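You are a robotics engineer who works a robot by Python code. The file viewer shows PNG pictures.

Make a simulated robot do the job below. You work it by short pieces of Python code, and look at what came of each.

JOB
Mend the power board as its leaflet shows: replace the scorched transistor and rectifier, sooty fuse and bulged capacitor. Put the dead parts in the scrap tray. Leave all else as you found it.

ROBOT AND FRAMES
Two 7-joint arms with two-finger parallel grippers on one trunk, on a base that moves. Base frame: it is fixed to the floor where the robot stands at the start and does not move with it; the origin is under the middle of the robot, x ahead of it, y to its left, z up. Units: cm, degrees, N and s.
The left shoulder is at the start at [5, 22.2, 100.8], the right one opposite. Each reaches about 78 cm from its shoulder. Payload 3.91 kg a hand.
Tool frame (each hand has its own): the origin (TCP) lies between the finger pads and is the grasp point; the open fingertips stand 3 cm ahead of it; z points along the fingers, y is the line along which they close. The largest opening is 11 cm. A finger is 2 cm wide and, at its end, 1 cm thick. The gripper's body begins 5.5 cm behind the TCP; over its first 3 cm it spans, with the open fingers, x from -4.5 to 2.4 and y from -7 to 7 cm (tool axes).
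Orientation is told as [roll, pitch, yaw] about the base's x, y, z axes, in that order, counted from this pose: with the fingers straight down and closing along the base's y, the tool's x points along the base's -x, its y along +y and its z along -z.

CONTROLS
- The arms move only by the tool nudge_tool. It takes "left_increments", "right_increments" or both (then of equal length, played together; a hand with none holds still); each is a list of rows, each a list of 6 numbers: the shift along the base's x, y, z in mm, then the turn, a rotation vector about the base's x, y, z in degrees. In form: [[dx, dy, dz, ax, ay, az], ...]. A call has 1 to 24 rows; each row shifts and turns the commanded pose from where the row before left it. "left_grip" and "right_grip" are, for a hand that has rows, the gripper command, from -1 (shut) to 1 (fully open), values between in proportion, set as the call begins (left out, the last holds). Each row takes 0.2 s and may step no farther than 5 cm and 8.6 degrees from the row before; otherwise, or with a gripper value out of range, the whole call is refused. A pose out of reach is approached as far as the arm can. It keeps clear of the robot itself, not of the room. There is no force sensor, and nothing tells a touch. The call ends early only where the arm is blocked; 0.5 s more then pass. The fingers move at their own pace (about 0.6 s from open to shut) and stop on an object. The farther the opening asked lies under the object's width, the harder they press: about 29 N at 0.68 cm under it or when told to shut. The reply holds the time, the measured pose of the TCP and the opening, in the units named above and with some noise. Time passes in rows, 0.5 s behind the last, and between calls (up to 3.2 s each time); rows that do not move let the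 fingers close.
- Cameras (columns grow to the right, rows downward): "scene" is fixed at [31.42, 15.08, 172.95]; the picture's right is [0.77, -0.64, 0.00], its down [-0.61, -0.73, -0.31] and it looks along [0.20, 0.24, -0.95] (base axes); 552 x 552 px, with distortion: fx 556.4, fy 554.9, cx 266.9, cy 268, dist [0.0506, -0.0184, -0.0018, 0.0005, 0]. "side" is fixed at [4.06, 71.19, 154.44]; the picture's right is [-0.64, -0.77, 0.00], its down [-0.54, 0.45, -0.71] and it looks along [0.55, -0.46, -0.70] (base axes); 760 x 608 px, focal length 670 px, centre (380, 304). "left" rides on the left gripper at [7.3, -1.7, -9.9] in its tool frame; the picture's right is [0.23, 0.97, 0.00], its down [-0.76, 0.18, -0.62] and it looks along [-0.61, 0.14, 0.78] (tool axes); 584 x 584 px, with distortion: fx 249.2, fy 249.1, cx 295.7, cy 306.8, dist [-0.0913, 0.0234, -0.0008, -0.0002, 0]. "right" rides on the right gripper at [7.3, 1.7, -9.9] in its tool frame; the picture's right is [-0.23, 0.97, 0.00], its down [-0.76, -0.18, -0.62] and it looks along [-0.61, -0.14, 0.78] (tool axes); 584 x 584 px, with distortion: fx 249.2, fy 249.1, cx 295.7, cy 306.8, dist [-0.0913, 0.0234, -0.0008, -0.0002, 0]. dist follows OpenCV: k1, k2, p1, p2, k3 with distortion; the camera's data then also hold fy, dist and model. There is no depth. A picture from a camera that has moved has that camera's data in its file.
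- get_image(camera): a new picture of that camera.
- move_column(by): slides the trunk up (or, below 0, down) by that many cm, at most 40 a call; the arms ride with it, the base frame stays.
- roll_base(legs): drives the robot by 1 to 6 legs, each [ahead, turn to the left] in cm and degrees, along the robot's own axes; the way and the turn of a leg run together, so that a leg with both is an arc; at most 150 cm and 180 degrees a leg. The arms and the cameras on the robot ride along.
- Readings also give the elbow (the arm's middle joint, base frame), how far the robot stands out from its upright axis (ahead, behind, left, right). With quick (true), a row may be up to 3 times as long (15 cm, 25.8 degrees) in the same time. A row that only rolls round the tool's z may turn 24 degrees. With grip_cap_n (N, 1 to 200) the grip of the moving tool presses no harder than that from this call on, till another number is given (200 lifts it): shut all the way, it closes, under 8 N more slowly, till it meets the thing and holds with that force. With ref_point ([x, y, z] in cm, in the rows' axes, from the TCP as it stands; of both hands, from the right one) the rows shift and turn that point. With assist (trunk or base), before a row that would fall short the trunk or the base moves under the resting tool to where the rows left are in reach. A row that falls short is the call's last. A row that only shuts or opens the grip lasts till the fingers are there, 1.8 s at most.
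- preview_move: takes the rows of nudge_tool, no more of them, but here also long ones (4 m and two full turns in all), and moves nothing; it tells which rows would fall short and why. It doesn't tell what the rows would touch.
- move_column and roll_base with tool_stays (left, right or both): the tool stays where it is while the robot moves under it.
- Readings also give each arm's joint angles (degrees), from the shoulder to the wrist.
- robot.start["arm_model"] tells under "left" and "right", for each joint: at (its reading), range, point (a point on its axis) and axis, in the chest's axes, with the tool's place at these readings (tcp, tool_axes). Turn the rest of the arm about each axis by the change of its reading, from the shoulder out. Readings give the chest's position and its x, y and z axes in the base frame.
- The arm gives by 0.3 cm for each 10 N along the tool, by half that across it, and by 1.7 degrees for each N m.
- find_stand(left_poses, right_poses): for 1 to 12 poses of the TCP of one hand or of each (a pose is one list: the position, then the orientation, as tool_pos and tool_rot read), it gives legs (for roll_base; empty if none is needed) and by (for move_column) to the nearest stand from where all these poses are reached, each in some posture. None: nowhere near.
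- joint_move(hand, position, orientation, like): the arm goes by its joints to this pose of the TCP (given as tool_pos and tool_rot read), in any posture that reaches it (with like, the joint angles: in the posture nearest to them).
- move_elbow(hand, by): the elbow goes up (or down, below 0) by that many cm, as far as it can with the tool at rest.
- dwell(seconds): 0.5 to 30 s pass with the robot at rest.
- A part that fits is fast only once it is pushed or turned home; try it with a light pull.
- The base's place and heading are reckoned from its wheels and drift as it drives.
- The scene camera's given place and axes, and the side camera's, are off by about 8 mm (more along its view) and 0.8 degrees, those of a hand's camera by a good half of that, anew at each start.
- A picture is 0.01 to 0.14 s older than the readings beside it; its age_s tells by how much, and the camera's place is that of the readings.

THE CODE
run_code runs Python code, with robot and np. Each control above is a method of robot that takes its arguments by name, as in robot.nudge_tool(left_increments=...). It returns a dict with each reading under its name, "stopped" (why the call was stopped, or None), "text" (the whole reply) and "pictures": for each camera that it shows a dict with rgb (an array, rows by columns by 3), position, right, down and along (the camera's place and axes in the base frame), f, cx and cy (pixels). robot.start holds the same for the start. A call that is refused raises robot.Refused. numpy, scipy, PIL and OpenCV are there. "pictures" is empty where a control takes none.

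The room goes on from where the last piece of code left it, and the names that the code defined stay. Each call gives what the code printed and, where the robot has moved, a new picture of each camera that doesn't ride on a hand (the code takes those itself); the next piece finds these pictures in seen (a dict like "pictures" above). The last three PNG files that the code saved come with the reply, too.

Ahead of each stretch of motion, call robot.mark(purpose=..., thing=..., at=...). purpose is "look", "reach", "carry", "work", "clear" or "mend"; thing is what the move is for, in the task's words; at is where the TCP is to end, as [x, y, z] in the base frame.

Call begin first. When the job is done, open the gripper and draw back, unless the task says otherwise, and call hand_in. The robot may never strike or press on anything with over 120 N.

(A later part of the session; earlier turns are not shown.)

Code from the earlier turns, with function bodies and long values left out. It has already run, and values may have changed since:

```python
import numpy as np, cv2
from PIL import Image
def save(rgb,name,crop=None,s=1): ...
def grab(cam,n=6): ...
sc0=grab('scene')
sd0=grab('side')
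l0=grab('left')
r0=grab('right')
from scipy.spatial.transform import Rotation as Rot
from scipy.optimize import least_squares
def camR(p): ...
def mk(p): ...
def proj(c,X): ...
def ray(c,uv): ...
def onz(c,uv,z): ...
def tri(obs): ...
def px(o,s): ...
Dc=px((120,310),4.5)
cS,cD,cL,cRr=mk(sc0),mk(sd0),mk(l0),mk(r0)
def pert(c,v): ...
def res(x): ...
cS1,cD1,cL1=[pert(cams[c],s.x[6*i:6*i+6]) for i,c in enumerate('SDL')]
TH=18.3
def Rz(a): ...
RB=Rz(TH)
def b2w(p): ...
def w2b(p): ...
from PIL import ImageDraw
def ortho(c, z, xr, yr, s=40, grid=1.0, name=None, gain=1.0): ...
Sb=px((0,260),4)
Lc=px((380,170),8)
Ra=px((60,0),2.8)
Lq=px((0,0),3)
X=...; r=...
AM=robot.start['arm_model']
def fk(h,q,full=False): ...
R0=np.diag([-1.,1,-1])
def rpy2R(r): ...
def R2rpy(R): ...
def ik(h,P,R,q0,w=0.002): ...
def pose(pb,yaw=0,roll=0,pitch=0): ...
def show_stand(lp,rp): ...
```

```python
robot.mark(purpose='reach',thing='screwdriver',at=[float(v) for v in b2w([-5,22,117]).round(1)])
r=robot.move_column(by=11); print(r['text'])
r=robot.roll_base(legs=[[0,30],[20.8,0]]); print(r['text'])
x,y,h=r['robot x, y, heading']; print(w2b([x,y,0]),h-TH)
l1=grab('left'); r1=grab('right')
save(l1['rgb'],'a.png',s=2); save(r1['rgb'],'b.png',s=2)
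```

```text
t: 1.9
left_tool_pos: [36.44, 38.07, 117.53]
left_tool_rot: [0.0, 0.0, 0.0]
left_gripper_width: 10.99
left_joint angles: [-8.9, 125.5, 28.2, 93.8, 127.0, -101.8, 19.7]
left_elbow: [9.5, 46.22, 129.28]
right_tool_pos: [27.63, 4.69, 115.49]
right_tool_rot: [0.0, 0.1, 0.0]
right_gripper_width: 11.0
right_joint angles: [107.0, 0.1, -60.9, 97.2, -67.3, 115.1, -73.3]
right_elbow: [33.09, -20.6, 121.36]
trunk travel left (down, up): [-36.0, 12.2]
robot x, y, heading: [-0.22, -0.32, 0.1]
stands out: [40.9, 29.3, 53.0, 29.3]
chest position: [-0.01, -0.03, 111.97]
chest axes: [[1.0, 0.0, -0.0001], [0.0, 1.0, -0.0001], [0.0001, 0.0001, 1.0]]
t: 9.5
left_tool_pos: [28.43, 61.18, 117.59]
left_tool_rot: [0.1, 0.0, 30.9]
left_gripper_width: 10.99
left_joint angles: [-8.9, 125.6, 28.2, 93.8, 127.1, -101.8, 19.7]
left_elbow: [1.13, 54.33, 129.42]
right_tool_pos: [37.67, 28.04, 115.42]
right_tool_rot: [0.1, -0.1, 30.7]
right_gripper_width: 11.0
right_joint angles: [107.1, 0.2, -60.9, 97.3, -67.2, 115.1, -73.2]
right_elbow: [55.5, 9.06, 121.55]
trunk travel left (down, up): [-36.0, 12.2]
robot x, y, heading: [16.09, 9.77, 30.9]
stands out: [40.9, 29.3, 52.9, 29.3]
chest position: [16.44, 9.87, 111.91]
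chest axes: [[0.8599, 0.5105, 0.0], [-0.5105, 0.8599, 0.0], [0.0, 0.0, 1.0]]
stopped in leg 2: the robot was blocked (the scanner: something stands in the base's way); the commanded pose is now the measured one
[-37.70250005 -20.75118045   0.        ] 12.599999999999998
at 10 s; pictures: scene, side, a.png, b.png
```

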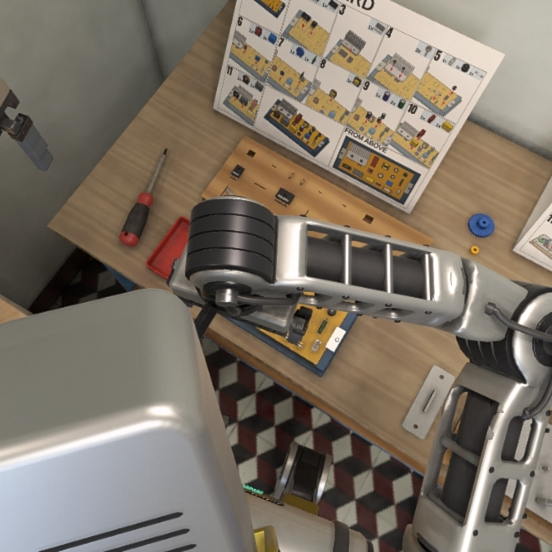

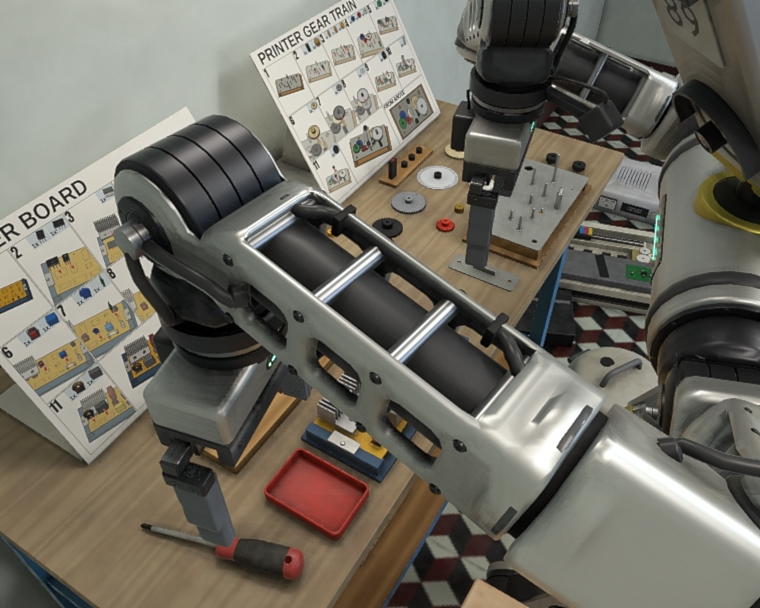

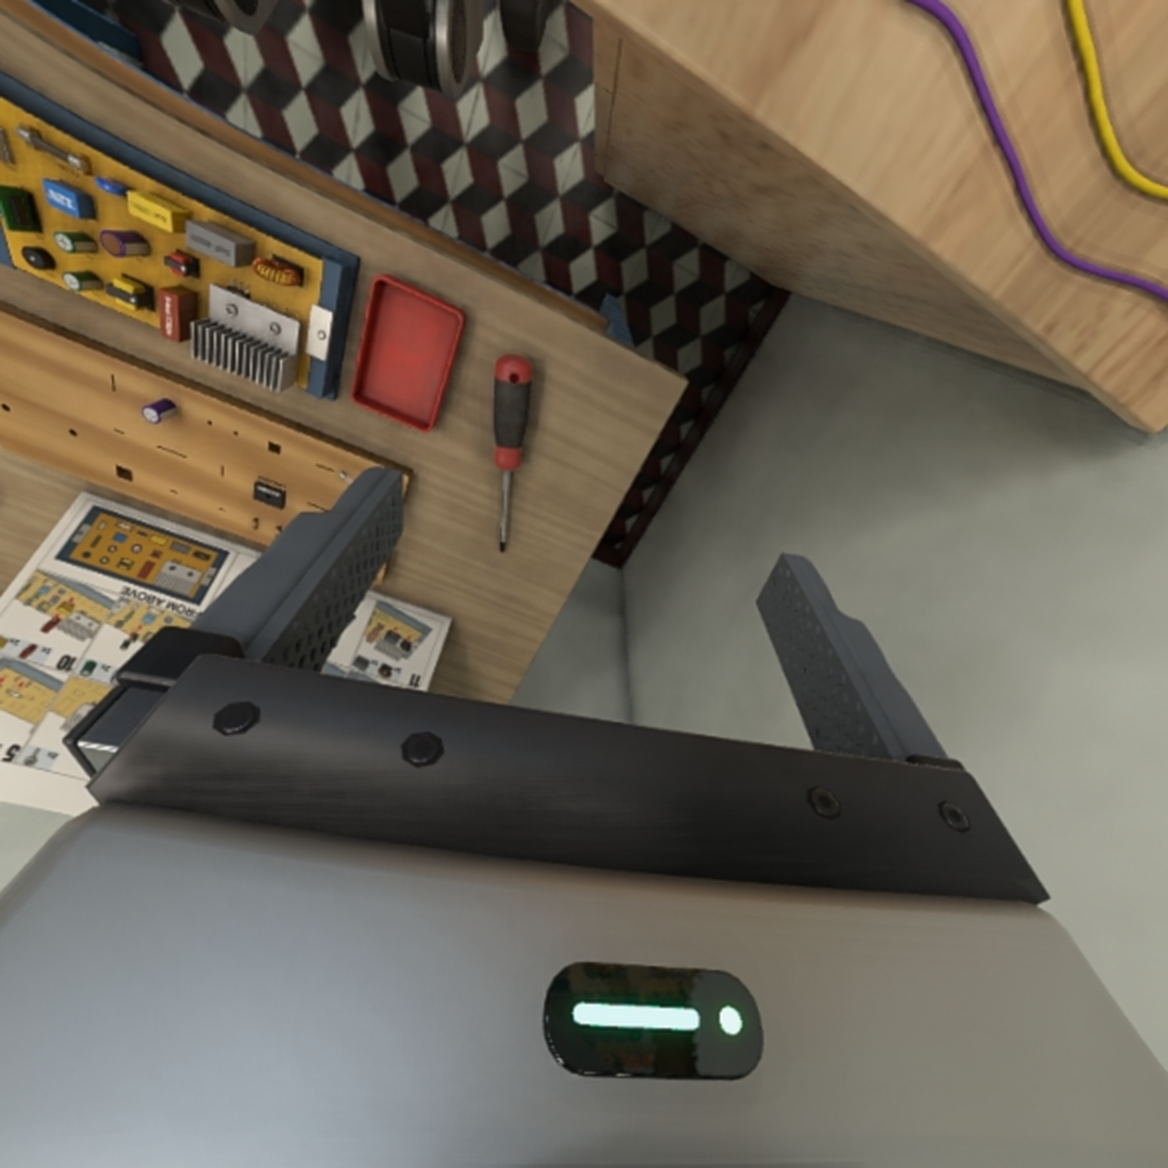

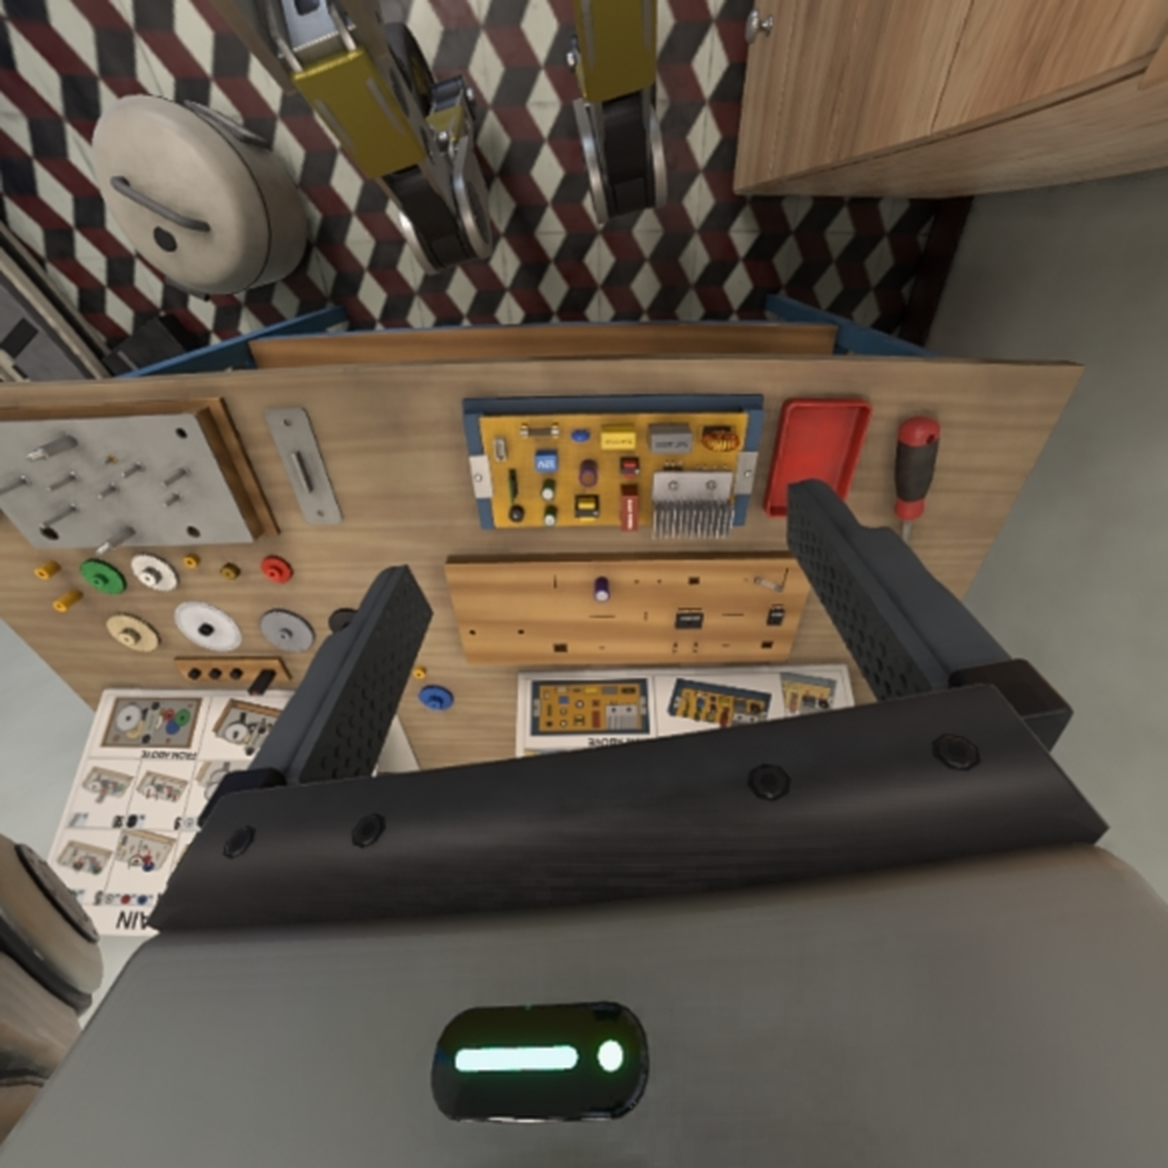

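```python
last=r
def toolpose(rd,h): return np.array(rd[h+'_tool_pos']),rpy2R(rd[h+'_tool_rot'])
def fkw(rd,h):
    P,R=fk(h,rd[h+'_joint angles']); A=np.array(rd['chest axes']).T
    return A@P+np.array(rd['chest position']),A@R
for rd,pl,pr in [(robot.start,l0,r0),(last,l1,r1)]:
    for h,p in(('left',pl),('right',pr)):
        P,R=toolpose(rd,h); P2,R2=fkw(rd,h)
        print(h,'mount',(R.T@(p['position']-P)).round(2),'fk-read',(P2-P).round(2),np.degrees(Rot.from_matrix(R2@R.T).as_rotvec()).round(2),(R.T@camR(p)).T.round(3).tolist())
for i in range(3):
    p=robot.get_image(camera='left')['pictures']['left']; print(p['position'],p['age_s'],np.abs(p['rgb']-l1['rgb']).mean())
```

```text
left mount [ 7.37 -1.76 -9.67] fk-read [-0.1  -0.04  0.03] [-0.03  0.09  0.03] [[0.228, 0.974, 0.0], [-0.761, 0.179, -0.624], [-0.608, 0.142, 0.781]]
right mount [ 7.36  1.6  -9.83] fk-read [ 0.01 -0.06  0.11] [-0.02 -0.03 -0.04] [[-0.228, 0.974, -0.001], [-0.763, -0.179, -0.622], [-0.606, -0.141, 0.783]]
left mount [ 7.46 -1.7  -9.69] fk-read [-0.08 -0.06 -0.01] [-0.12 -0.06 -0.11] [[0.224, 0.975, 0.002], [-0.762, 0.177, -0.623], [-0.608, 0.138, 0.782]]
right mount [  7.26   1.5  -10.02] fk-read [ 0.08 -0.16  0.1 ] [-0.12  0.05 -0.08] [[-0.228, 0.974, 0.002], [-0.763, -0.178, -0.621], [-0.605, -0.143, 0.784]]
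[ 22.91  55.87 127.28] 0.026 8.512384
[ 22.91  55.87 127.28] 0.026 0.77487475
[ 22.91  55.87 127.28] 0.026 3.3299167
at 10 s; pictures: none, as the robot has not moved
```

```python
import scipy.sparse as sp
from scipy.ndimage import gaussian_filter
# everything from here on is in the board frame
def toB(P,R): return w2b(P),RB.T@R
def meanR(Rs,w=None): return Rot.from_matrix(np.array(Rs)).mean(weights=w).as_matrix()
MOUNT={}
for h,ps in(('left',[(robot.start,l0),(last,l1)]),('right',[(robot.start,r0),(last,r1)])):
    Rm=meanR([toolpose(rd,h)[1].T@camR(p) for rd,p in ps])
    MOUNT[h]=(np.array([7.3,-1.7 if h=='left' else 1.7,-9.9]),Rm)
def est_tool(rd,h,p=None):
    P1,R1=toolpose(rd,h); P2,R2=fkw(rd,h); Ps=[P1,P2]; Rs=[R1,R2]; w=[1,.6]
    if p is not None:
        R3=camR(p)@MOUNT[h][1].T; Ps.append(p['position']-R3@MOUNT[h][0]); Rs.append(R3); w.append(.8)
    return toB(np.average(Ps,axis=0,weights=w),meanR(Rs,w))
V=[]; OBS={}; LM={}
PAR={'left':np.zeros(6),'right':np.zeros(6),'scene':np.zeros(6),'side':np.zeros(6),'ep0':np.zeros(3)}
def addview(name,p,rd=None,ep=1,tag=''):
    c=mk(p); v=dict(cam=name,c0=c,ep=ep,dv=np.zeros(6),tag=tag)
    if name in('left','right'): v['P'],v['R']=est_tool(rd,name,p); v['w']=rd[name+'_gripper_width']
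    else: v['P'],v['R']=toB(c['C'],c['R'])
    g=np.asarray(p['rgb'],np.float32); v['g']=np.log(g+25)
    V.append(v); return len(V)-1
def rv(a): return Rot.from_rotvec(np.radians(a)).as_matrix()
def vtool(i,par=None,dv=None):
    par=par or PAR; v=V[i]; dv=v['dv'] if dv is None else dv
    P=v['P']+dv[:3]; R=rv(dv[3:])@v['R']
    if v['ep']==0:
        E=Rz(par['ep0'][2]); P=E@P+np.r_[par['ep0'][:2],0]; R=E@R
    return P,R
def handcam(h,par=None):
    par=par or PAR; return MOUNT[h][0]+par[h][:3], rv(par[h][3:])@MOUNT[h][1]
def vcam(i,par=None,dv=None):
    par=par or PAR; v=V[i]; c=dict(v['c0'])
    if v['cam'] in('left','right'):
        P,R=vtool(i,par,dv); m,Rm=handcam(v['cam'],par); c['C']=P+R@m; c['R']=R@Rm
    else:
        c['C']=v['P']+par[v['cam']][:3]; c['R']=rv(par[v['cam']][3:])@v['R']
    return c
def patch(i,c,X,hx,hy,s):
    xs=X[0]+(np.arange(-int(hx*s),int(hx*s)+1))/s; ys=X[1]+(np.arange(-int(hy*s),int(hy*s)+1))/s
    Xg,Yg=np.meshgrid(xs,ys,indexing='ij'); P=np.stack([Xg.ravel(),Yg.ravel(),np.full(Xg.size,X[2])],1)
    if ((P[0]-c['C'])@c['R'])[2]<1: return None
    q=(np.array(X)-c['C'])@c['R']
    if np.hypot(q[0],q[1])/q[2]>1.75: return None
    uv=proj(c,P).reshape(*Xg.shape,2).astype(np.float32); H,Wd=V[i]['g'].shape[:2]
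    if uv.min()<1 or uv[...,0].max()>Wd-2 or uv[...,1].max()>H-2: return None
    return cv2.remap(V[i]['g'],uv[...,0],uv[...,1],cv2.INTER_CUBIC)
def pixsize(c,X):
    J=np.stack([(proj(c,np.array(X)+d)-proj(c,X))[0]/.05 for d in([.05,0,0],[0,.05,0])],1); return 1/np.linalg.norm(J,axis=0)
def match(i,k,search=0.5,s=40,c=None):
    L=LM[k]; j=L['ref']; c=c or vcam(i); cr=vcam(j)
    Xr=onz(cr,L['uv'],L['X'][2]); hx,hy=L['h']
    A=patch(j,cr,Xr,hx+.25,hy+.25,s); Bp=patch(i,c,L['X'],hx+search,hy+search,s)
    if A is None or Bp is None: return None
    pa,pb=pixsize(cr,Xr),pixsize(c,L['X'])
    sa=0.8*np.sqrt(np.maximum(pb**2-pa**2,0))*s; sb=0.8*np.sqrt(np.maximum(pa**2-pb**2,0))*s
    A=gaussian_filter(A,(sa[0],sa[1],0)); Bp=gaussian_filter(Bp,(sb[0],sb[1],0)); m=int((hx+.25)*s)-int(hx*s); n=int((hy+.25)*s)-int(hy*s)
    A=np.ascontiguousarray(A[m:-m,n:-n]); M=cv2.matchTemplate(Bp,A,cv2.TM_CCOEFF_NORMED)
    a,b=np.unravel_index(M.argmax(),M.shape)
    if a in(0,M.shape[0]-1) or b in(0,M.shape[1]-1): return None
    da=(M[a-1,b]-M[a+1,b])/(2*(M[a-1,b]-2*M[a,b]+M[a+1,b])); db=(M[a,b-1]-M[a,b+1])/(2*(M[a,b-1]-2*M[a,b]+M[a,b+1]))
    d=np.array([a+da-(M.shape[0]-1)/2,b+db-(M.shape[1]-1)/2,0])/s
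    return proj(c,L['X']+d)[0],float(M[a,b]),d
def addlm(k,X,h,ref):
    X=np.array(X,float); uv=proj(vcam(ref),X)[0]; LM[k]=dict(X=X,h=h,ref=ref,uv=uv,on=True); OBS[(ref,k)]=(uv,0.2)
def track(i,search=0.5,thr=0.8,keys=None,verbose=False):
    n=0;c=vcam(i)
    for k in (keys or LM):
        if LM[k]['ref']==i or LM[k]['h'] is None: continue
        if not LM[k]['on'] and keys is None: continue
        OBS.pop((i,k),None); m=match(i,k,search,c=c)
        if verbose: print(k,None if m is None else (round(m[1],2),m[2].round(2)))
        if m is not None and m[1]>thr: OBS[(i,k)]=(m[0],0.25 if m[1]>0.9 else 0.4); n+=1
    return n
SIGP,SIGR=0.07,0.09
def BA(views=None,verbose=True):
    views=list(range(len(V))) if views is None else views
    hv=[i for i in views if V[i]['cam'] in('left','right')]; ks=list(LM); ki={k:n for n,k in enumerate(ks)}
    o0=27; o1=o0+6*len(hv); vi={i:o0+6*n for n,i in enumerate(hv)}; ci={'left':0,'right':6,'scene':12,'side':18}
    ob={i:[k for k in ks if (i,k) in OBS] for i in views}
    x0=np.r_[PAR['left'],PAR['right'],PAR['scene'],PAR['side'],PAR['ep0'],np.concatenate([V[i]['dv'] for i in hv]),np.concatenate([LM[k]['X'] for k in ks])]
    Xp=x0[o1:].copy()
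    sg=np.r_[[.3]*3+[.3]*3,[.3]*3+[.3]*3,[.5]*6,[.5]*6,[1,1,1],np.concatenate([[SIGP*V[i].get('loose',1)]*3+[SIGR*V[i].get('loose',1)]*3 for i in hv])]
    unp=lambda x:{'left':x[:6],'right':x[6:12],'scene':x[12:18],'side':x[18:24],'ep0':x[24:27]}
    def vres(i,x):
        if not ob[i]: return np.zeros(0)
        c=vcam(i,unp(x),x[vi[i]:vi[i]+6] if i in vi else None); X=x[o1:].reshape(-1,3)[[ki[k] for k in ob[i]]]
        return ((proj(c,X)-UV[i])/SG[i]).ravel()
    UV={i:np.array([OBS[(i,k)][0] for k in ob[i]]) for i in views}; SG={i:np.array([[OBS[(i,k)][1]] for k in ob[i]]) for i in views}
    x=x0.copy(); N=len(x)
    for it in range(8):
        H=np.zeros((N,N)); g=np.zeros(N)
        H[np.arange(o1),np.arange(o1)]+=1/sg**2; g[:o1]+=x[:o1]/sg**2
        H[np.arange(o1,N),np.arange(o1,N)]+=1/2.0**2; g[o1:]+=(x[o1:]-Xp)/2.0**2
        for i in views:
            if not ob[i]: continue
            r=vres(i,x); cols=list(range(ci[V[i]['cam']],ci[V[i]['cam']]+6))
            if i in vi: cols+=list(range(vi[i],vi[i]+6))
            if V[i]['ep']==0 and i in vi: cols+=[24,25,26]
            J=[]
            for cc in cols:
                y=x.copy(); y[cc]+=1e-4; J.append((vres(i,y)-r)/1e-4)
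            J=np.array(J).T; n=len(ob[i]); JL=np.zeros((2*n,3*n))
            for a in range(3):
                y=x.copy(); y[o1+a::3]+=1e-4; dd=(vres(i,y)-r)/1e-4
                for m in range(n): JL[2*m:2*m+2,3*m+a]=dd[2*m:2*m+2]
            cols+=[o1+3*ki[k]+a for k in ob[i] for a in range(3)]; J=np.c_[J,JL]
            e=np.repeat(np.linalg.norm(r.reshape(-1,2),axis=1),2); w=1/(1+(e/2.5)**2) if it>1 else 1/np.sqrt(1+(e/2.5)**2)
            H[np.ix_(cols,cols)]+=J.T@(J*w[:,None]); g[cols]+=J.T@(r*w)
        x-=np.linalg.solve(H,g)
    PAR.update({k:v.copy() for k,v in unp(x).items()})
    for i in hv: V[i]['dv']=x[vi[i]:vi[i]+6].copy()
    for k in ks: LM[k]['X']=x[o1+3*ki[k]:o1+3*ki[k]+3].copy()
    if verbose:
        sd=np.sqrt(np.diag(np.linalg.inv(H)))
        for k,o in ci.items(): print(k,PAR[k].round(2),'sd',sd[o:o+6].round(2))
        print('ep0',PAR['ep0'].round(2))
        for i in views[-8:]:
            if ob[i]: print(i,V[i]['cam'],V[i]['tag'],len(ob[i]),'med px',np.median(np.linalg.norm(vres(i,x).reshape(-1,2)*SG[i],axis=1)).round(2),V[i]['dv'].round(2))
iS=addview('scene',sc0); iD=addview('side',sd0); iL0=addview('left',l0,robot.start,0); iR0=addview('right',r0,robot.start,0)
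iL1=addview('left',l1,last); iR1=addview('right',r1,last)
for nm,i,c in(('scene',iS,cS1),('side',iD,cD1)):
    P,R=toB(c['C'],c['R']); PAR[nm]=np.r_[P-V[i]['P'],np.degrees(Rot.from_matrix(R@V[i]['R'].T).as_rotvec())]
for k,X,h in [('sq1',(11.8,0,81.4),(.9,.9)),('sq2',(21.2,9.8,81.4),(.9,1)),('sq3',(21.2,-14.7,81.4),(1,1.1)),('holeA',(11.79,-3.71,81.4),(.5,.5)),('holeB',(11.77,-6.13,81.4),(.5,.5)),
 ('peg1',(18.55,-19.1,81.4),(.7,.7)),('peg2',(18.55,-24.7,81.4),(.7,.7)),('s1',(16.5,4.9,81.4),(.4,1.6)),('s2',(16.5,-4.9,81.4),(1,.4)),('s3',(16.5,-9.8,81.4),(.4,1.8)),('s4',(11.55,-14.7,81.4),(1.2,.4)),
 ('clampR',(-.79,-20.83,82.53),(.55,.55)),('green1',(.2,-14.53,84.32),(.55,.55)),('green2',(2.8,-14.53,84.32),(.55,.55)),('relay',(-2.4,-14.5,83.7),(.7,.9)),('yel',(-4.4,-8.3,84.2),(.6,1.4)),('grey',(-4.25,-3.95,84.8),(.7,1.7)),('brown',(2.2,-7.3,85),(1.7,.7)),
 ('screwA',(0,0,83.3),(.55,.55)),('screwB',(0,-3.41,83.3),(.55,.55)),('capN',(11.72,-9.81,83.96),(.6,.6)),('capO',(-1.4,-10.94,84.83),(.7,.7)),('pcbFR',(-5.97,-20.08,82.2),(.5,.5)),('rackFL',(9.17,12.7,81.4),(.6,.6)),('rackFR',(9.17,-26.3,81.4),(.6,.6))]:
    addlm(k,X,h,iS)
addlm('clampL',(-.73,3.4,82.53),(.55,.55),iD); addlm('pcbFL',(-5.98,2.56,82.2),(.5,.5),iD)
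for rep,se in enumerate((1.0,.5,.3)):
    print([track(i,se,0.75) for i in range(len(V))]); BA(verbose=rep==2)
for k in LM: print(k,LM[k]['X'].round(2),[i for i in range(len(V)) if (i,k) in OBS])
```

```text
[0, 18, 18, 7, 19, 25]
[0, 18, 18, 7, 19, 25]
[0, 18, 17, 7, 18, 25]
left [-0.12 -0.01 -0.07  0.3  -0.05  0.01] sd [0.19 0.2  0.18 0.14 0.18 0.18]
right [ 0.06 -0.15  0.15 -0.06 -0.07  0.12] sd [0.18 0.19 0.18 0.16 0.18 0.18]
scene [ 0.14  0.24 -0.32 -0.12  0.36  0.44] sd [0.31 0.31 0.33 0.2  0.22 0.18]
side [-0.29  0.07  0.44  0.18  0.19 -0.16] sd [0.26 0.31 0.29 0.17 0.19 0.18]
ep0 [-0.48 -0.05 -0.01]
0 scene  25 med px 0.06 [0. 0. 0. 0. 0. 0.]
1 side  20 med px 0.07 [0. 0. 0. 0. 0. 0.]
2 left  17 med px 0.1 [-0.   -0.01  0.01 -0.02  0.01  0.04]
3 right  7 med px 0.14 [ 0.    0.01 -0.01  0.02  0.   -0.03]
4 left  18 med px 0.09 [ 0.    0.01 -0.01 -0.01 -0.01 -0.04]
5 right  25 med px 0.11 [ 0.   -0.02  0.   -0.01 -0.02  0.02]
sq1 [1.133e+01 6.000e-02 8.176e+01] [0, 1, 2, 3, 4, 5]
sq2 [20.68  9.84 81.74] [0, 1, 2, 5]
sq3 [ 20.76 -14.62  81.68] [0, 1, 4, 5]
holeA [11.35 -3.64 81.75] [0, 1, 2, 3, 4, 5]
holeB [11.34 -6.07 81.73] [0, 1, 2, 3, 4, 5]
peg1 [ 18.16 -19.    81.68] [0, 1, 2, 4, 5]
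peg2 [ 18.17 -24.6   81.69] [0, 1, 5]
s1 [16.01  4.95 81.79] [0, 1, 5]
s2 [16.07 -4.82 81.73] [0, 1, 2, 4, 5]
s3 [16.1  -9.7  81.68] [0, 1, 4, 5]
s4 [ 11.15 -14.63  81.7 ] [0, 1, 2, 4, 5]
clampR [ -1.19 -20.77  83.  ] [0, 5]
green1 [ -0.17 -14.47  84.58] [0, 1, 2, 4, 5]
green2 [  2.44 -14.46  84.57] [0, 2, 4, 5]
relay [ -2.77 -14.44  84.04] [0, 1, 4, 5]
yel [-4.83 -8.27 84.8 ] [0, 1, 2, 3, 4, 5]
grey [-4.68 -3.96 85.34] [0, 1, 2, 3, 5]
brown [ 1.83 -7.22 85.11] [0, 2, 3, 4, 5]
screwA [-3.900e-01  8.000e-02  8.353e+01] [0, 2, 4, 5]
screwB [-0.38 -3.34 83.56] [0, 1, 2, 4, 5]
capN [11.34 -9.72 84.2 ] [0, 1, 2, 4, 5]
capO [ -1.76 -10.87  85.08] [0, 5]
pcbFR [ -6.34 -20.02  82.58] [0, 1, 2, 5]
rackFL [ 8.83 12.87 81.35] [0]
rackFR [  8.91 -26.22  81.42] [0, 3, 5]
clampL [-1.09  3.3  82.77] [1, 4]
pcbFL [-6.34  2.46 82.49] [1, 2, 4, 5]
at 10 s; pictures: none, as the robot has not moved
```

```python
np.set_printoptions(suppress=True,linewidth=160)
sc1=grab('scene'); iS1=addview('scene',sc1)
cD_,cL_=vcam(iD),vcam(iL0)
T=tri([(cD_,Dc(93,970)),(cL_,Lc(460,1108))])[0]; Bt=tri([(cD_,Dc(826,1150)),(cL_,Lc(455,275))])[0]; print(T,Bt,np.linalg.norm(T-Bt))
def strip(i,Bt,T,s=50,w=2.6,ext=1.0,c=None):
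    c=c or vcam(i); a=(T-Bt)/np.linalg.norm(T-Bt); n=np.cross(a,Bt-c['C']); n/=np.linalg.norm(n)
    ss=np.arange(-ext,np.linalg.norm(T-Bt)+ext,1/s); ww=np.arange(-w,w+1e-6,1/s)
    P=Bt+ss[None,:,None]*a+ww[:,None,None]*n
    uv=proj(c,P.reshape(-1,3)).reshape(len(ww),len(ss),2).astype(np.float32)
    return cv2.remap(np.asarray(c['rgb'],np.float32),uv[...,0],uv[...,1],cv2.INTER_CUBIC),ss,ww,n
def showstrips(ii,Bt,T,name,s=60,w=2.4,gain=1.3):
    ims=[]
    for i in ii:
        im,ss,ww,n=strip(i,Bt,T,s,w); im=np.clip(im*gain,0,255).astype(np.uint8).copy()
        for k in range(0,22):
            u=int((k+1)*s); cv2.putText(im,str(k),(u,12),0,.4,(0,255,255))
            for y in(-2,-1,0,1,2): cv2.circle(im,(u,int((y+w)*s)),1,(0,255,255),-1)
        ims.append(im)
    Image.fromarray(np.vstack(ims)).save(name)
showstrips([iD,iL0,iL1,iS1],Bt,T,'a.png')
```

```text
[13.74507845 24.13949123 80.48916328] [-6.13684671 18.40338713 82.00036631] 20.74795346396604
at 10 s; pictures: a.png
```

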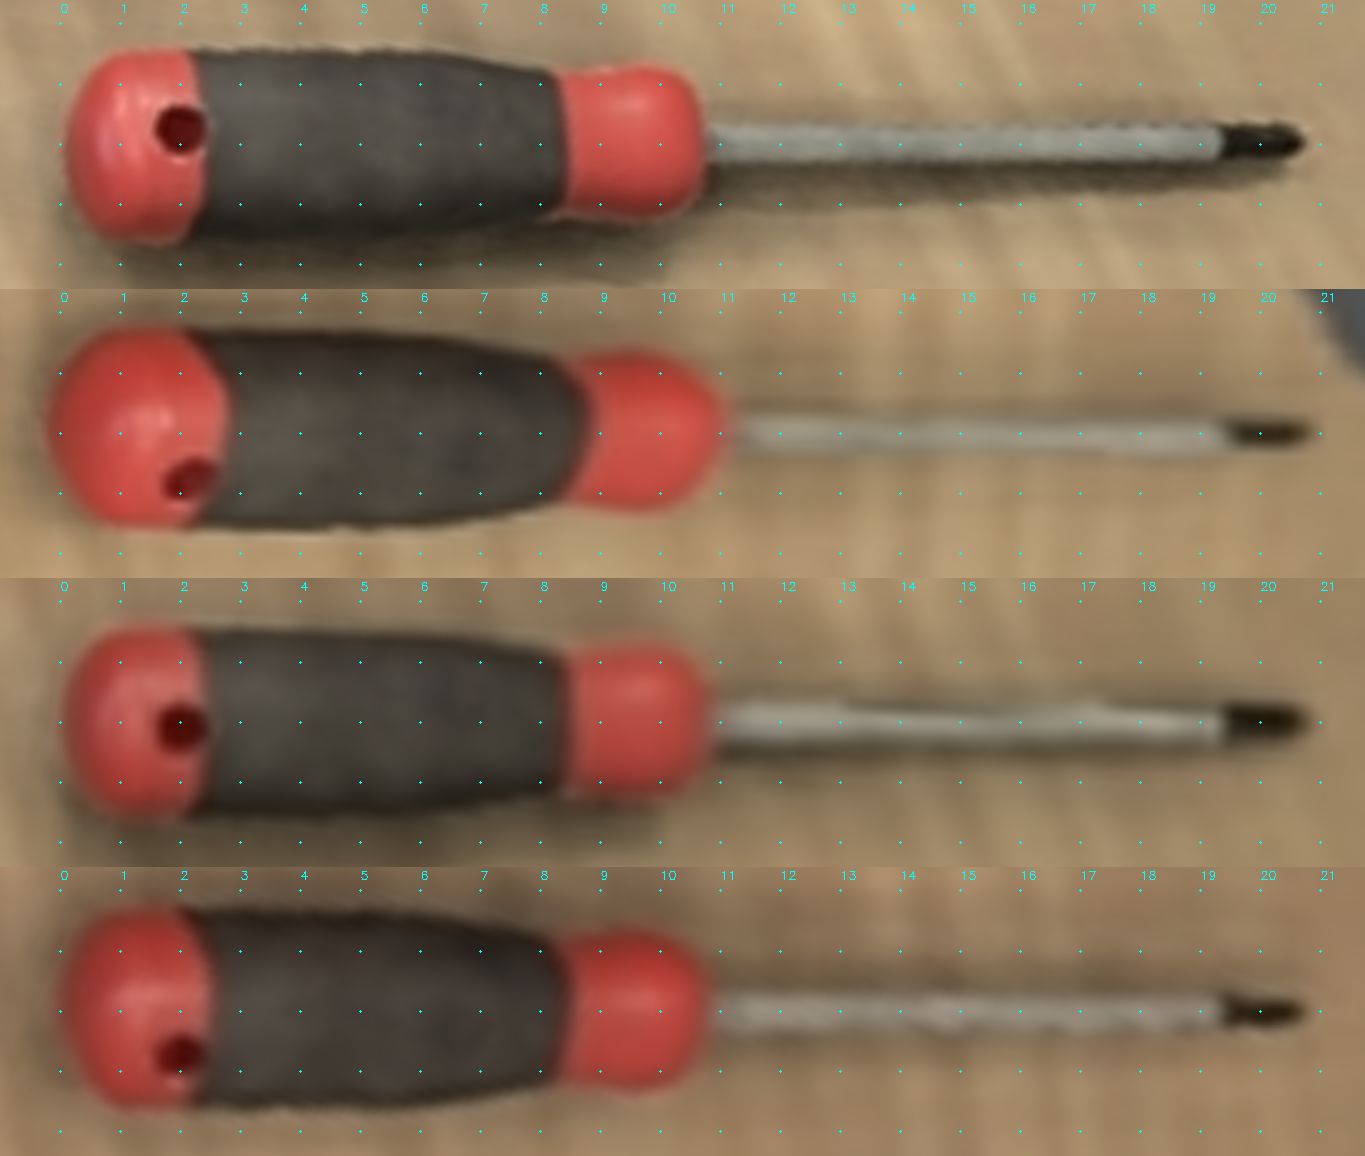

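```python
from scipy.spatial.transform import Slerp
print('room corner',onz(vcam(iL1),(310,283),0).round(1), 'cab far top',onz(vcam(iL1),(575,216),93.5).round(1))
CMD={h:list(est_tool(last,h,p)) for h,p in(('left',l1),('right',r1))}
def ori(yaw=0,pitch=0,roll=0): return Rz(yaw)@rv([0,pitch,0])@rv([roll,0,0])@R0
def rdeg(A,B): return np.degrees(Rot.from_matrix(B@A.T).as_rotvec())
def path(start,wps,v=3.5,w=7.5,n=None,blend=0.35,ease=True):
    Ps=[np.array(start[0],float)]+[np.array(p,float) for p,_ in wps]; Rs=[start[1]]
    for _,R in wps: Rs.append(Rs[-1] if R is None else R)
    seg=np.array([max(np.linalg.norm(Ps[i+1]-Ps[i])/v,np.linalg.norm(rdeg(Rs[i],Rs[i+1]))/w,1e-3) for i in range(len(wps))])
    t=np.r_[0,np.cumsum(seg)]; Tt=t[-1]
    if n is None: n=max(1,int(np.ceil(Tt+(1.0 if ease and Tt>1 else 0))))
    wt=np.ones(n)
    if ease and n>=3: wt[0]=wt[-1]=0.5
    ts=np.cumsum(wt)/wt.sum()*Tt; ts[-1]=Tt
    sl=Slerp(t,Rot.from_matrix(np.array(Rs))); Pa=np.array(Ps)
    f=lambda x:np.array([np.interp(x,t,Pa[:,k]) for k in range(3)])
    out=[]
    for x in ts:
        b=min(blend*2,x,Tt-x); p=np.mean([f(x+e*b) for e in(-1,-.5,0,.5,1)],0)
        out.append((p,sl(min(x,Tt)).as_matrix()))
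    return out
def torows(start,poses):
    P,R=start; rows=[]
    for p,r_ in poses:
        rows.append([round(float(x),4) for x in np.r_[RB@(p-P)*10,RB@rdeg(R,r_)]]); P,R=p,r_
    return rows
def g_of(wd): return float(np.clip(wd/11*2-1,-1,1))
HIST=[]
def status(rd,hs=('left','right')):
    for h in hs:
        P,R=est_tool(rd,h)
        print(h,'B',P.round(2),'err',(P-CMD[h][0]).round(2),rdeg(CMD[h][1],R).round(1),'w',rd[h+'_gripper_width'],'q',rd[h+'_joint angles'],'elb',w2b(rd[h+'_elbow']).round(0))
    print('t',rd['t'],'chest',rd['chest position'],'stopped',rd['stopped'])
def play(L=None,R=None,lg=None,rg=None,preview=False,quiet=False,**kw):
    global last
    ps={'left':L,'right':R}; n=max(len(p) for p in ps.values() if p)
    for h in ps:
        if ps[h]: ps[h]=list(ps[h])+[ps[h][-1]]*(n-len(ps[h]))
    for a in range(0,n,24):
        k=dict(kw)
        for h,g in(('left',lg),('right',rg)):
            if ps[h]:
                k[h+'_increments']=torows(CMD[h] if (a==0 or not preview) else ps[h][a-1],ps[h][a:a+24])
                if g is not None and not preview and a==0: k[h+'_grip']=g_of(g)
        if preview:
            if a==0: print('preview:',robot.preview_move(**k)['text'])
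            continue
        last=robot.nudge_tool(**k)
        for h in ps:
            if ps[h]: CMD[h]=list(ps[h][min(a+23,n-1)])
        HIST.append((last,{h:(CMD[h][0].copy(),CMD[h][1].copy()) for h in CMD}))
        if last['stopped']:
            print(last['text']); status(last); raise RuntimeError('stopped')
    if not preview and not quiet: status(last,[h for h in ps if ps[h]])
    return last
def go(h,wps,g=None,v=3.5,w=7.5,n=None,preview=False,quiet=False,blend=.35,**kw):
    p=path(CMD[h],wps,v,w,n,blend)
    return play(L=p,lg=g,preview=preview,quiet=quiet,**kw) if h=='left' else play(R=p,rg=g,preview=preview,quiet=quiet,**kw)
def grip(h,wd,n=1,**kw):
    p=[tuple(CMD[h])]*n
    return play(L=p,lg=wd,**kw) if h=='left' else play(R=p,rg=wd,**kw)
def mark(purpose,thing,pb): robot.mark(purpose=purpose,thing=thing,at=[round(float(x),1) for x in b2w(pb)])
def snap(h,tag='',n=5,search=0.5,thr=0.8):
    p=grab(h,n); i=addview(h,p,last,1,tag); k=track(i,search,thr); print('view',i,h,tag,'marks',k); return i
SD_B,SD_T=Bt.copy(),T.copy(); ax=(T-Bt)/np.linalg.norm(T-Bt)
sd_yaw=np.degrees(np.arctan2(ax[1],ax[0])); sd_pitch=-np.degrees(np.arcsin(ax[2])); print(sd_yaw,sd_pitch)
Rg=ori(sd_yaw,sd_pitch); print(Rg[:,0],ax)
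Gp=Bt+8.7*ax-Rg[:,2]*2.15; print(Gp)
go('left',[(Gp-Rg[:,2]*7,Rg)],preview=True)
mark('reach','screwdriver',Gp)
go('left',[(Gp-Rg[:,2]*7,Rg)],g=5.5)
i=snap('left','above sd'); BA()
save(V[i]['c0']['rgb'],'a.png',s=2)
```

```text
room corner [54.9 64.   0. ] cab far top [-24.6  61.5  93.5]
16.09329951763695 4.176908182318813
[-0.95825958 -0.27646602  0.07283625] [ 0.95825958  0.27646602 -0.07283625]
[ 2.35047273 20.8520508  83.51098039]
preview: every row is in reach
left B [ 2.92 20.95 90.53] err [ 0.08 -0.05  0.04] [ 0.1 -0.2  0. ] w 5.51 q [-57.1, 139.6, 31.2, 85.5, 123.7, -63.4, 26.0] elb [-21.  25. 123.]
t 12.0 chest [16.44, 9.86, 111.91] stopped None
view 7 left above sd marks 1
left [-0.11 -0.01 -0.06  0.29 -0.11  0.03] sd [0.18 0.2  0.18 0.14 0.15 0.18]
right [ 0.05 -0.13  0.14 -0.07 -0.11  0.13] sd [0.18 0.19 0.18 0.16 0.16 0.18]
scene [ 0.14  0.26 -0.36 -0.1   0.33  0.42] sd [0.31 0.31 0.32 0.2  0.21 0.18]
side [-0.29  0.02  0.39  0.2   0.12 -0.18] sd [0.26 0.3  0.28 0.17 0.16 0.17]
ep0 [-0.47 -0.02 -0.01]
0 scene  25 med px 0.06 [0. 0. 0. 0. 0. 0.]
1 side  20 med px 0.07 [0. 0. 0. 0. 0. 0.]
2 left  17 med px 0.11 [-0.   -0.01  0.02 -0.01  0.    0.03]
3 right  7 med px 0.14 [-0.    0.01 -0.01  0.02  0.   -0.03]
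4 left  18 med px 0.09 [ 0.01  0.   -0.   -0.02 -0.02 -0.04]
5 right  25 med px 0.11 [ 0.01 -0.02  0.   -0.01 -0.02  0.02]
7 left above sd 1 med px 0.03 [-0.01  0.01 -0.02  0.01  0.01 -0.  ]
at 12 s; pictures: scene, side, a.png
```

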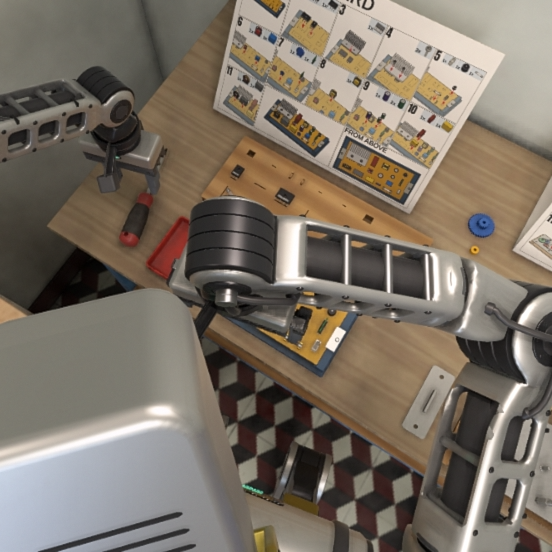

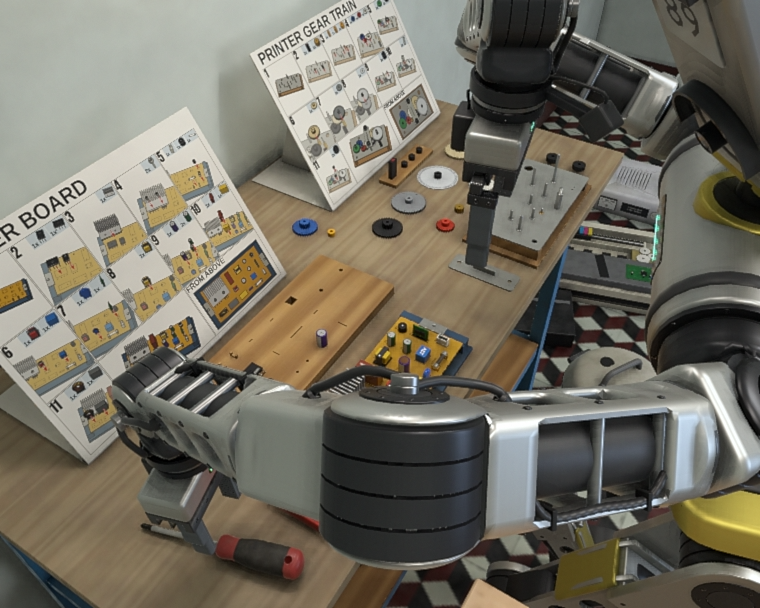

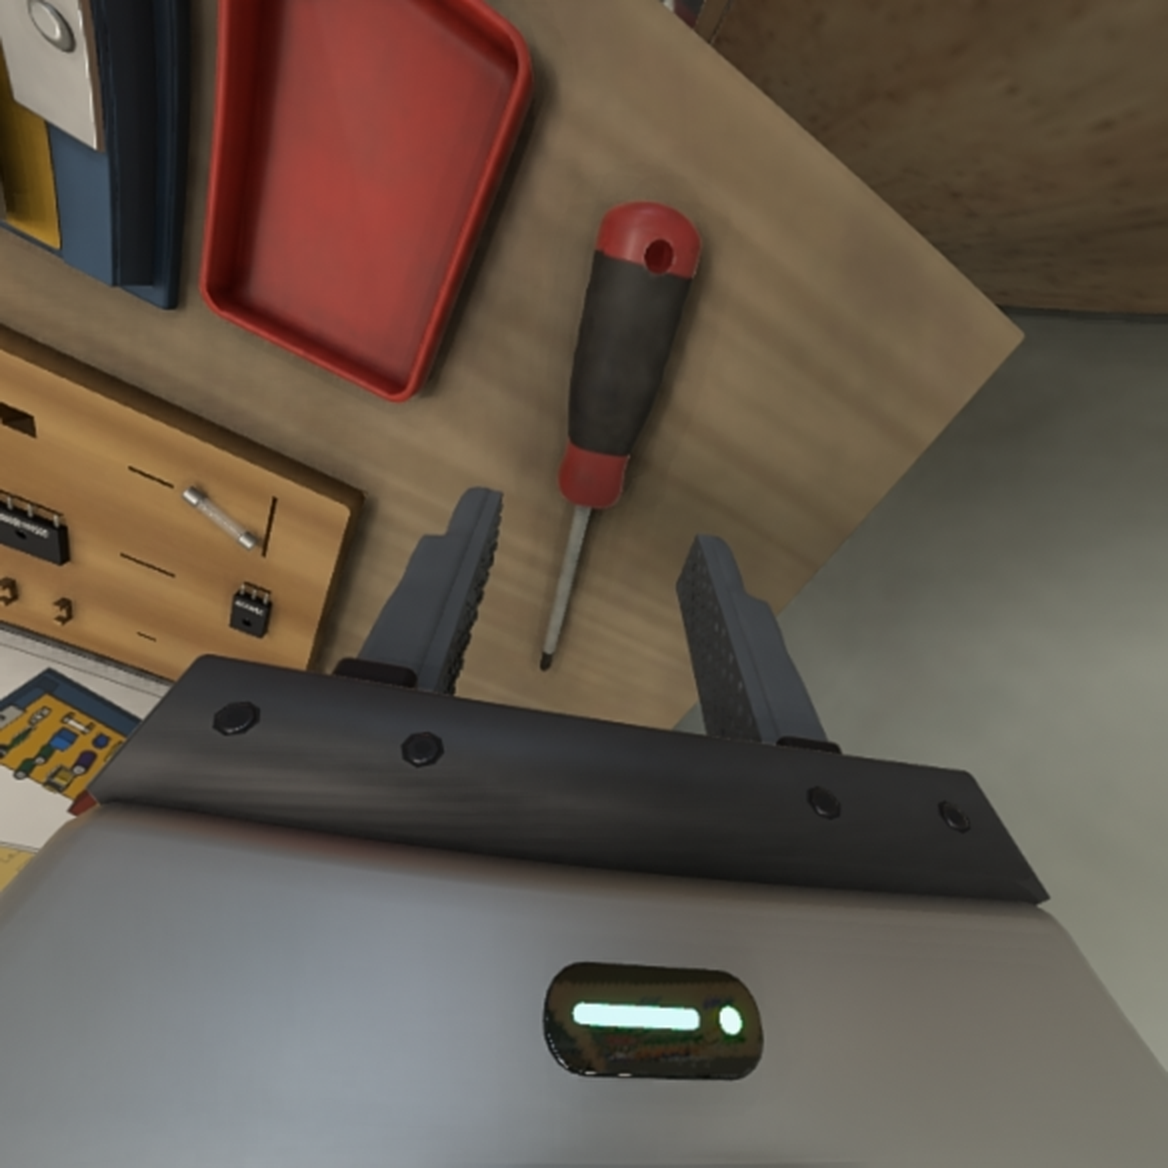

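```python
iL2=i
def tcam(h,c0):
    c=dict(c0); c['C'],c['R']=handcam(h); return c
def fingerview(i,name=None,crop=None,s=6,gain=1.6):
    v=V[i]; c=tcam(v['cam'],v['c0']); w=v['w']/2
    im=Image.fromarray(np.clip(v['c0']['rgb']*gain,0,255).astype(np.uint8)).crop(crop); im=im.resize((im.width*s,im.height*s),Image.BICUBIC); d=ImageDraw.Draw(im)
    for sg in(-1,1):
        for X in[(1,w,3),(-1,w,3),(1,w+1,3),(1,w,0),(-1,w,0),(1,w,-3),(-1,w,-3)]:
            u=(proj(c,[X[0],X[1]*sg,X[2]])[0]-crop[:2]+.5)*s; d.ellipse([u[0]-2,u[1]-2,u[0]+2,u[1]+2],fill=(255,0,0))
    if name: im.save(name)
    return im
fingerview(iL2,'a.png',(160,230,430,385),6); fingerview(iL1,'b.png',(110,220,490,395),4); fingerview(iR1,'c.png',(110,220,490,405),4)
```

```text
at 12 s; pictures: a.png, b.png, c.png
```

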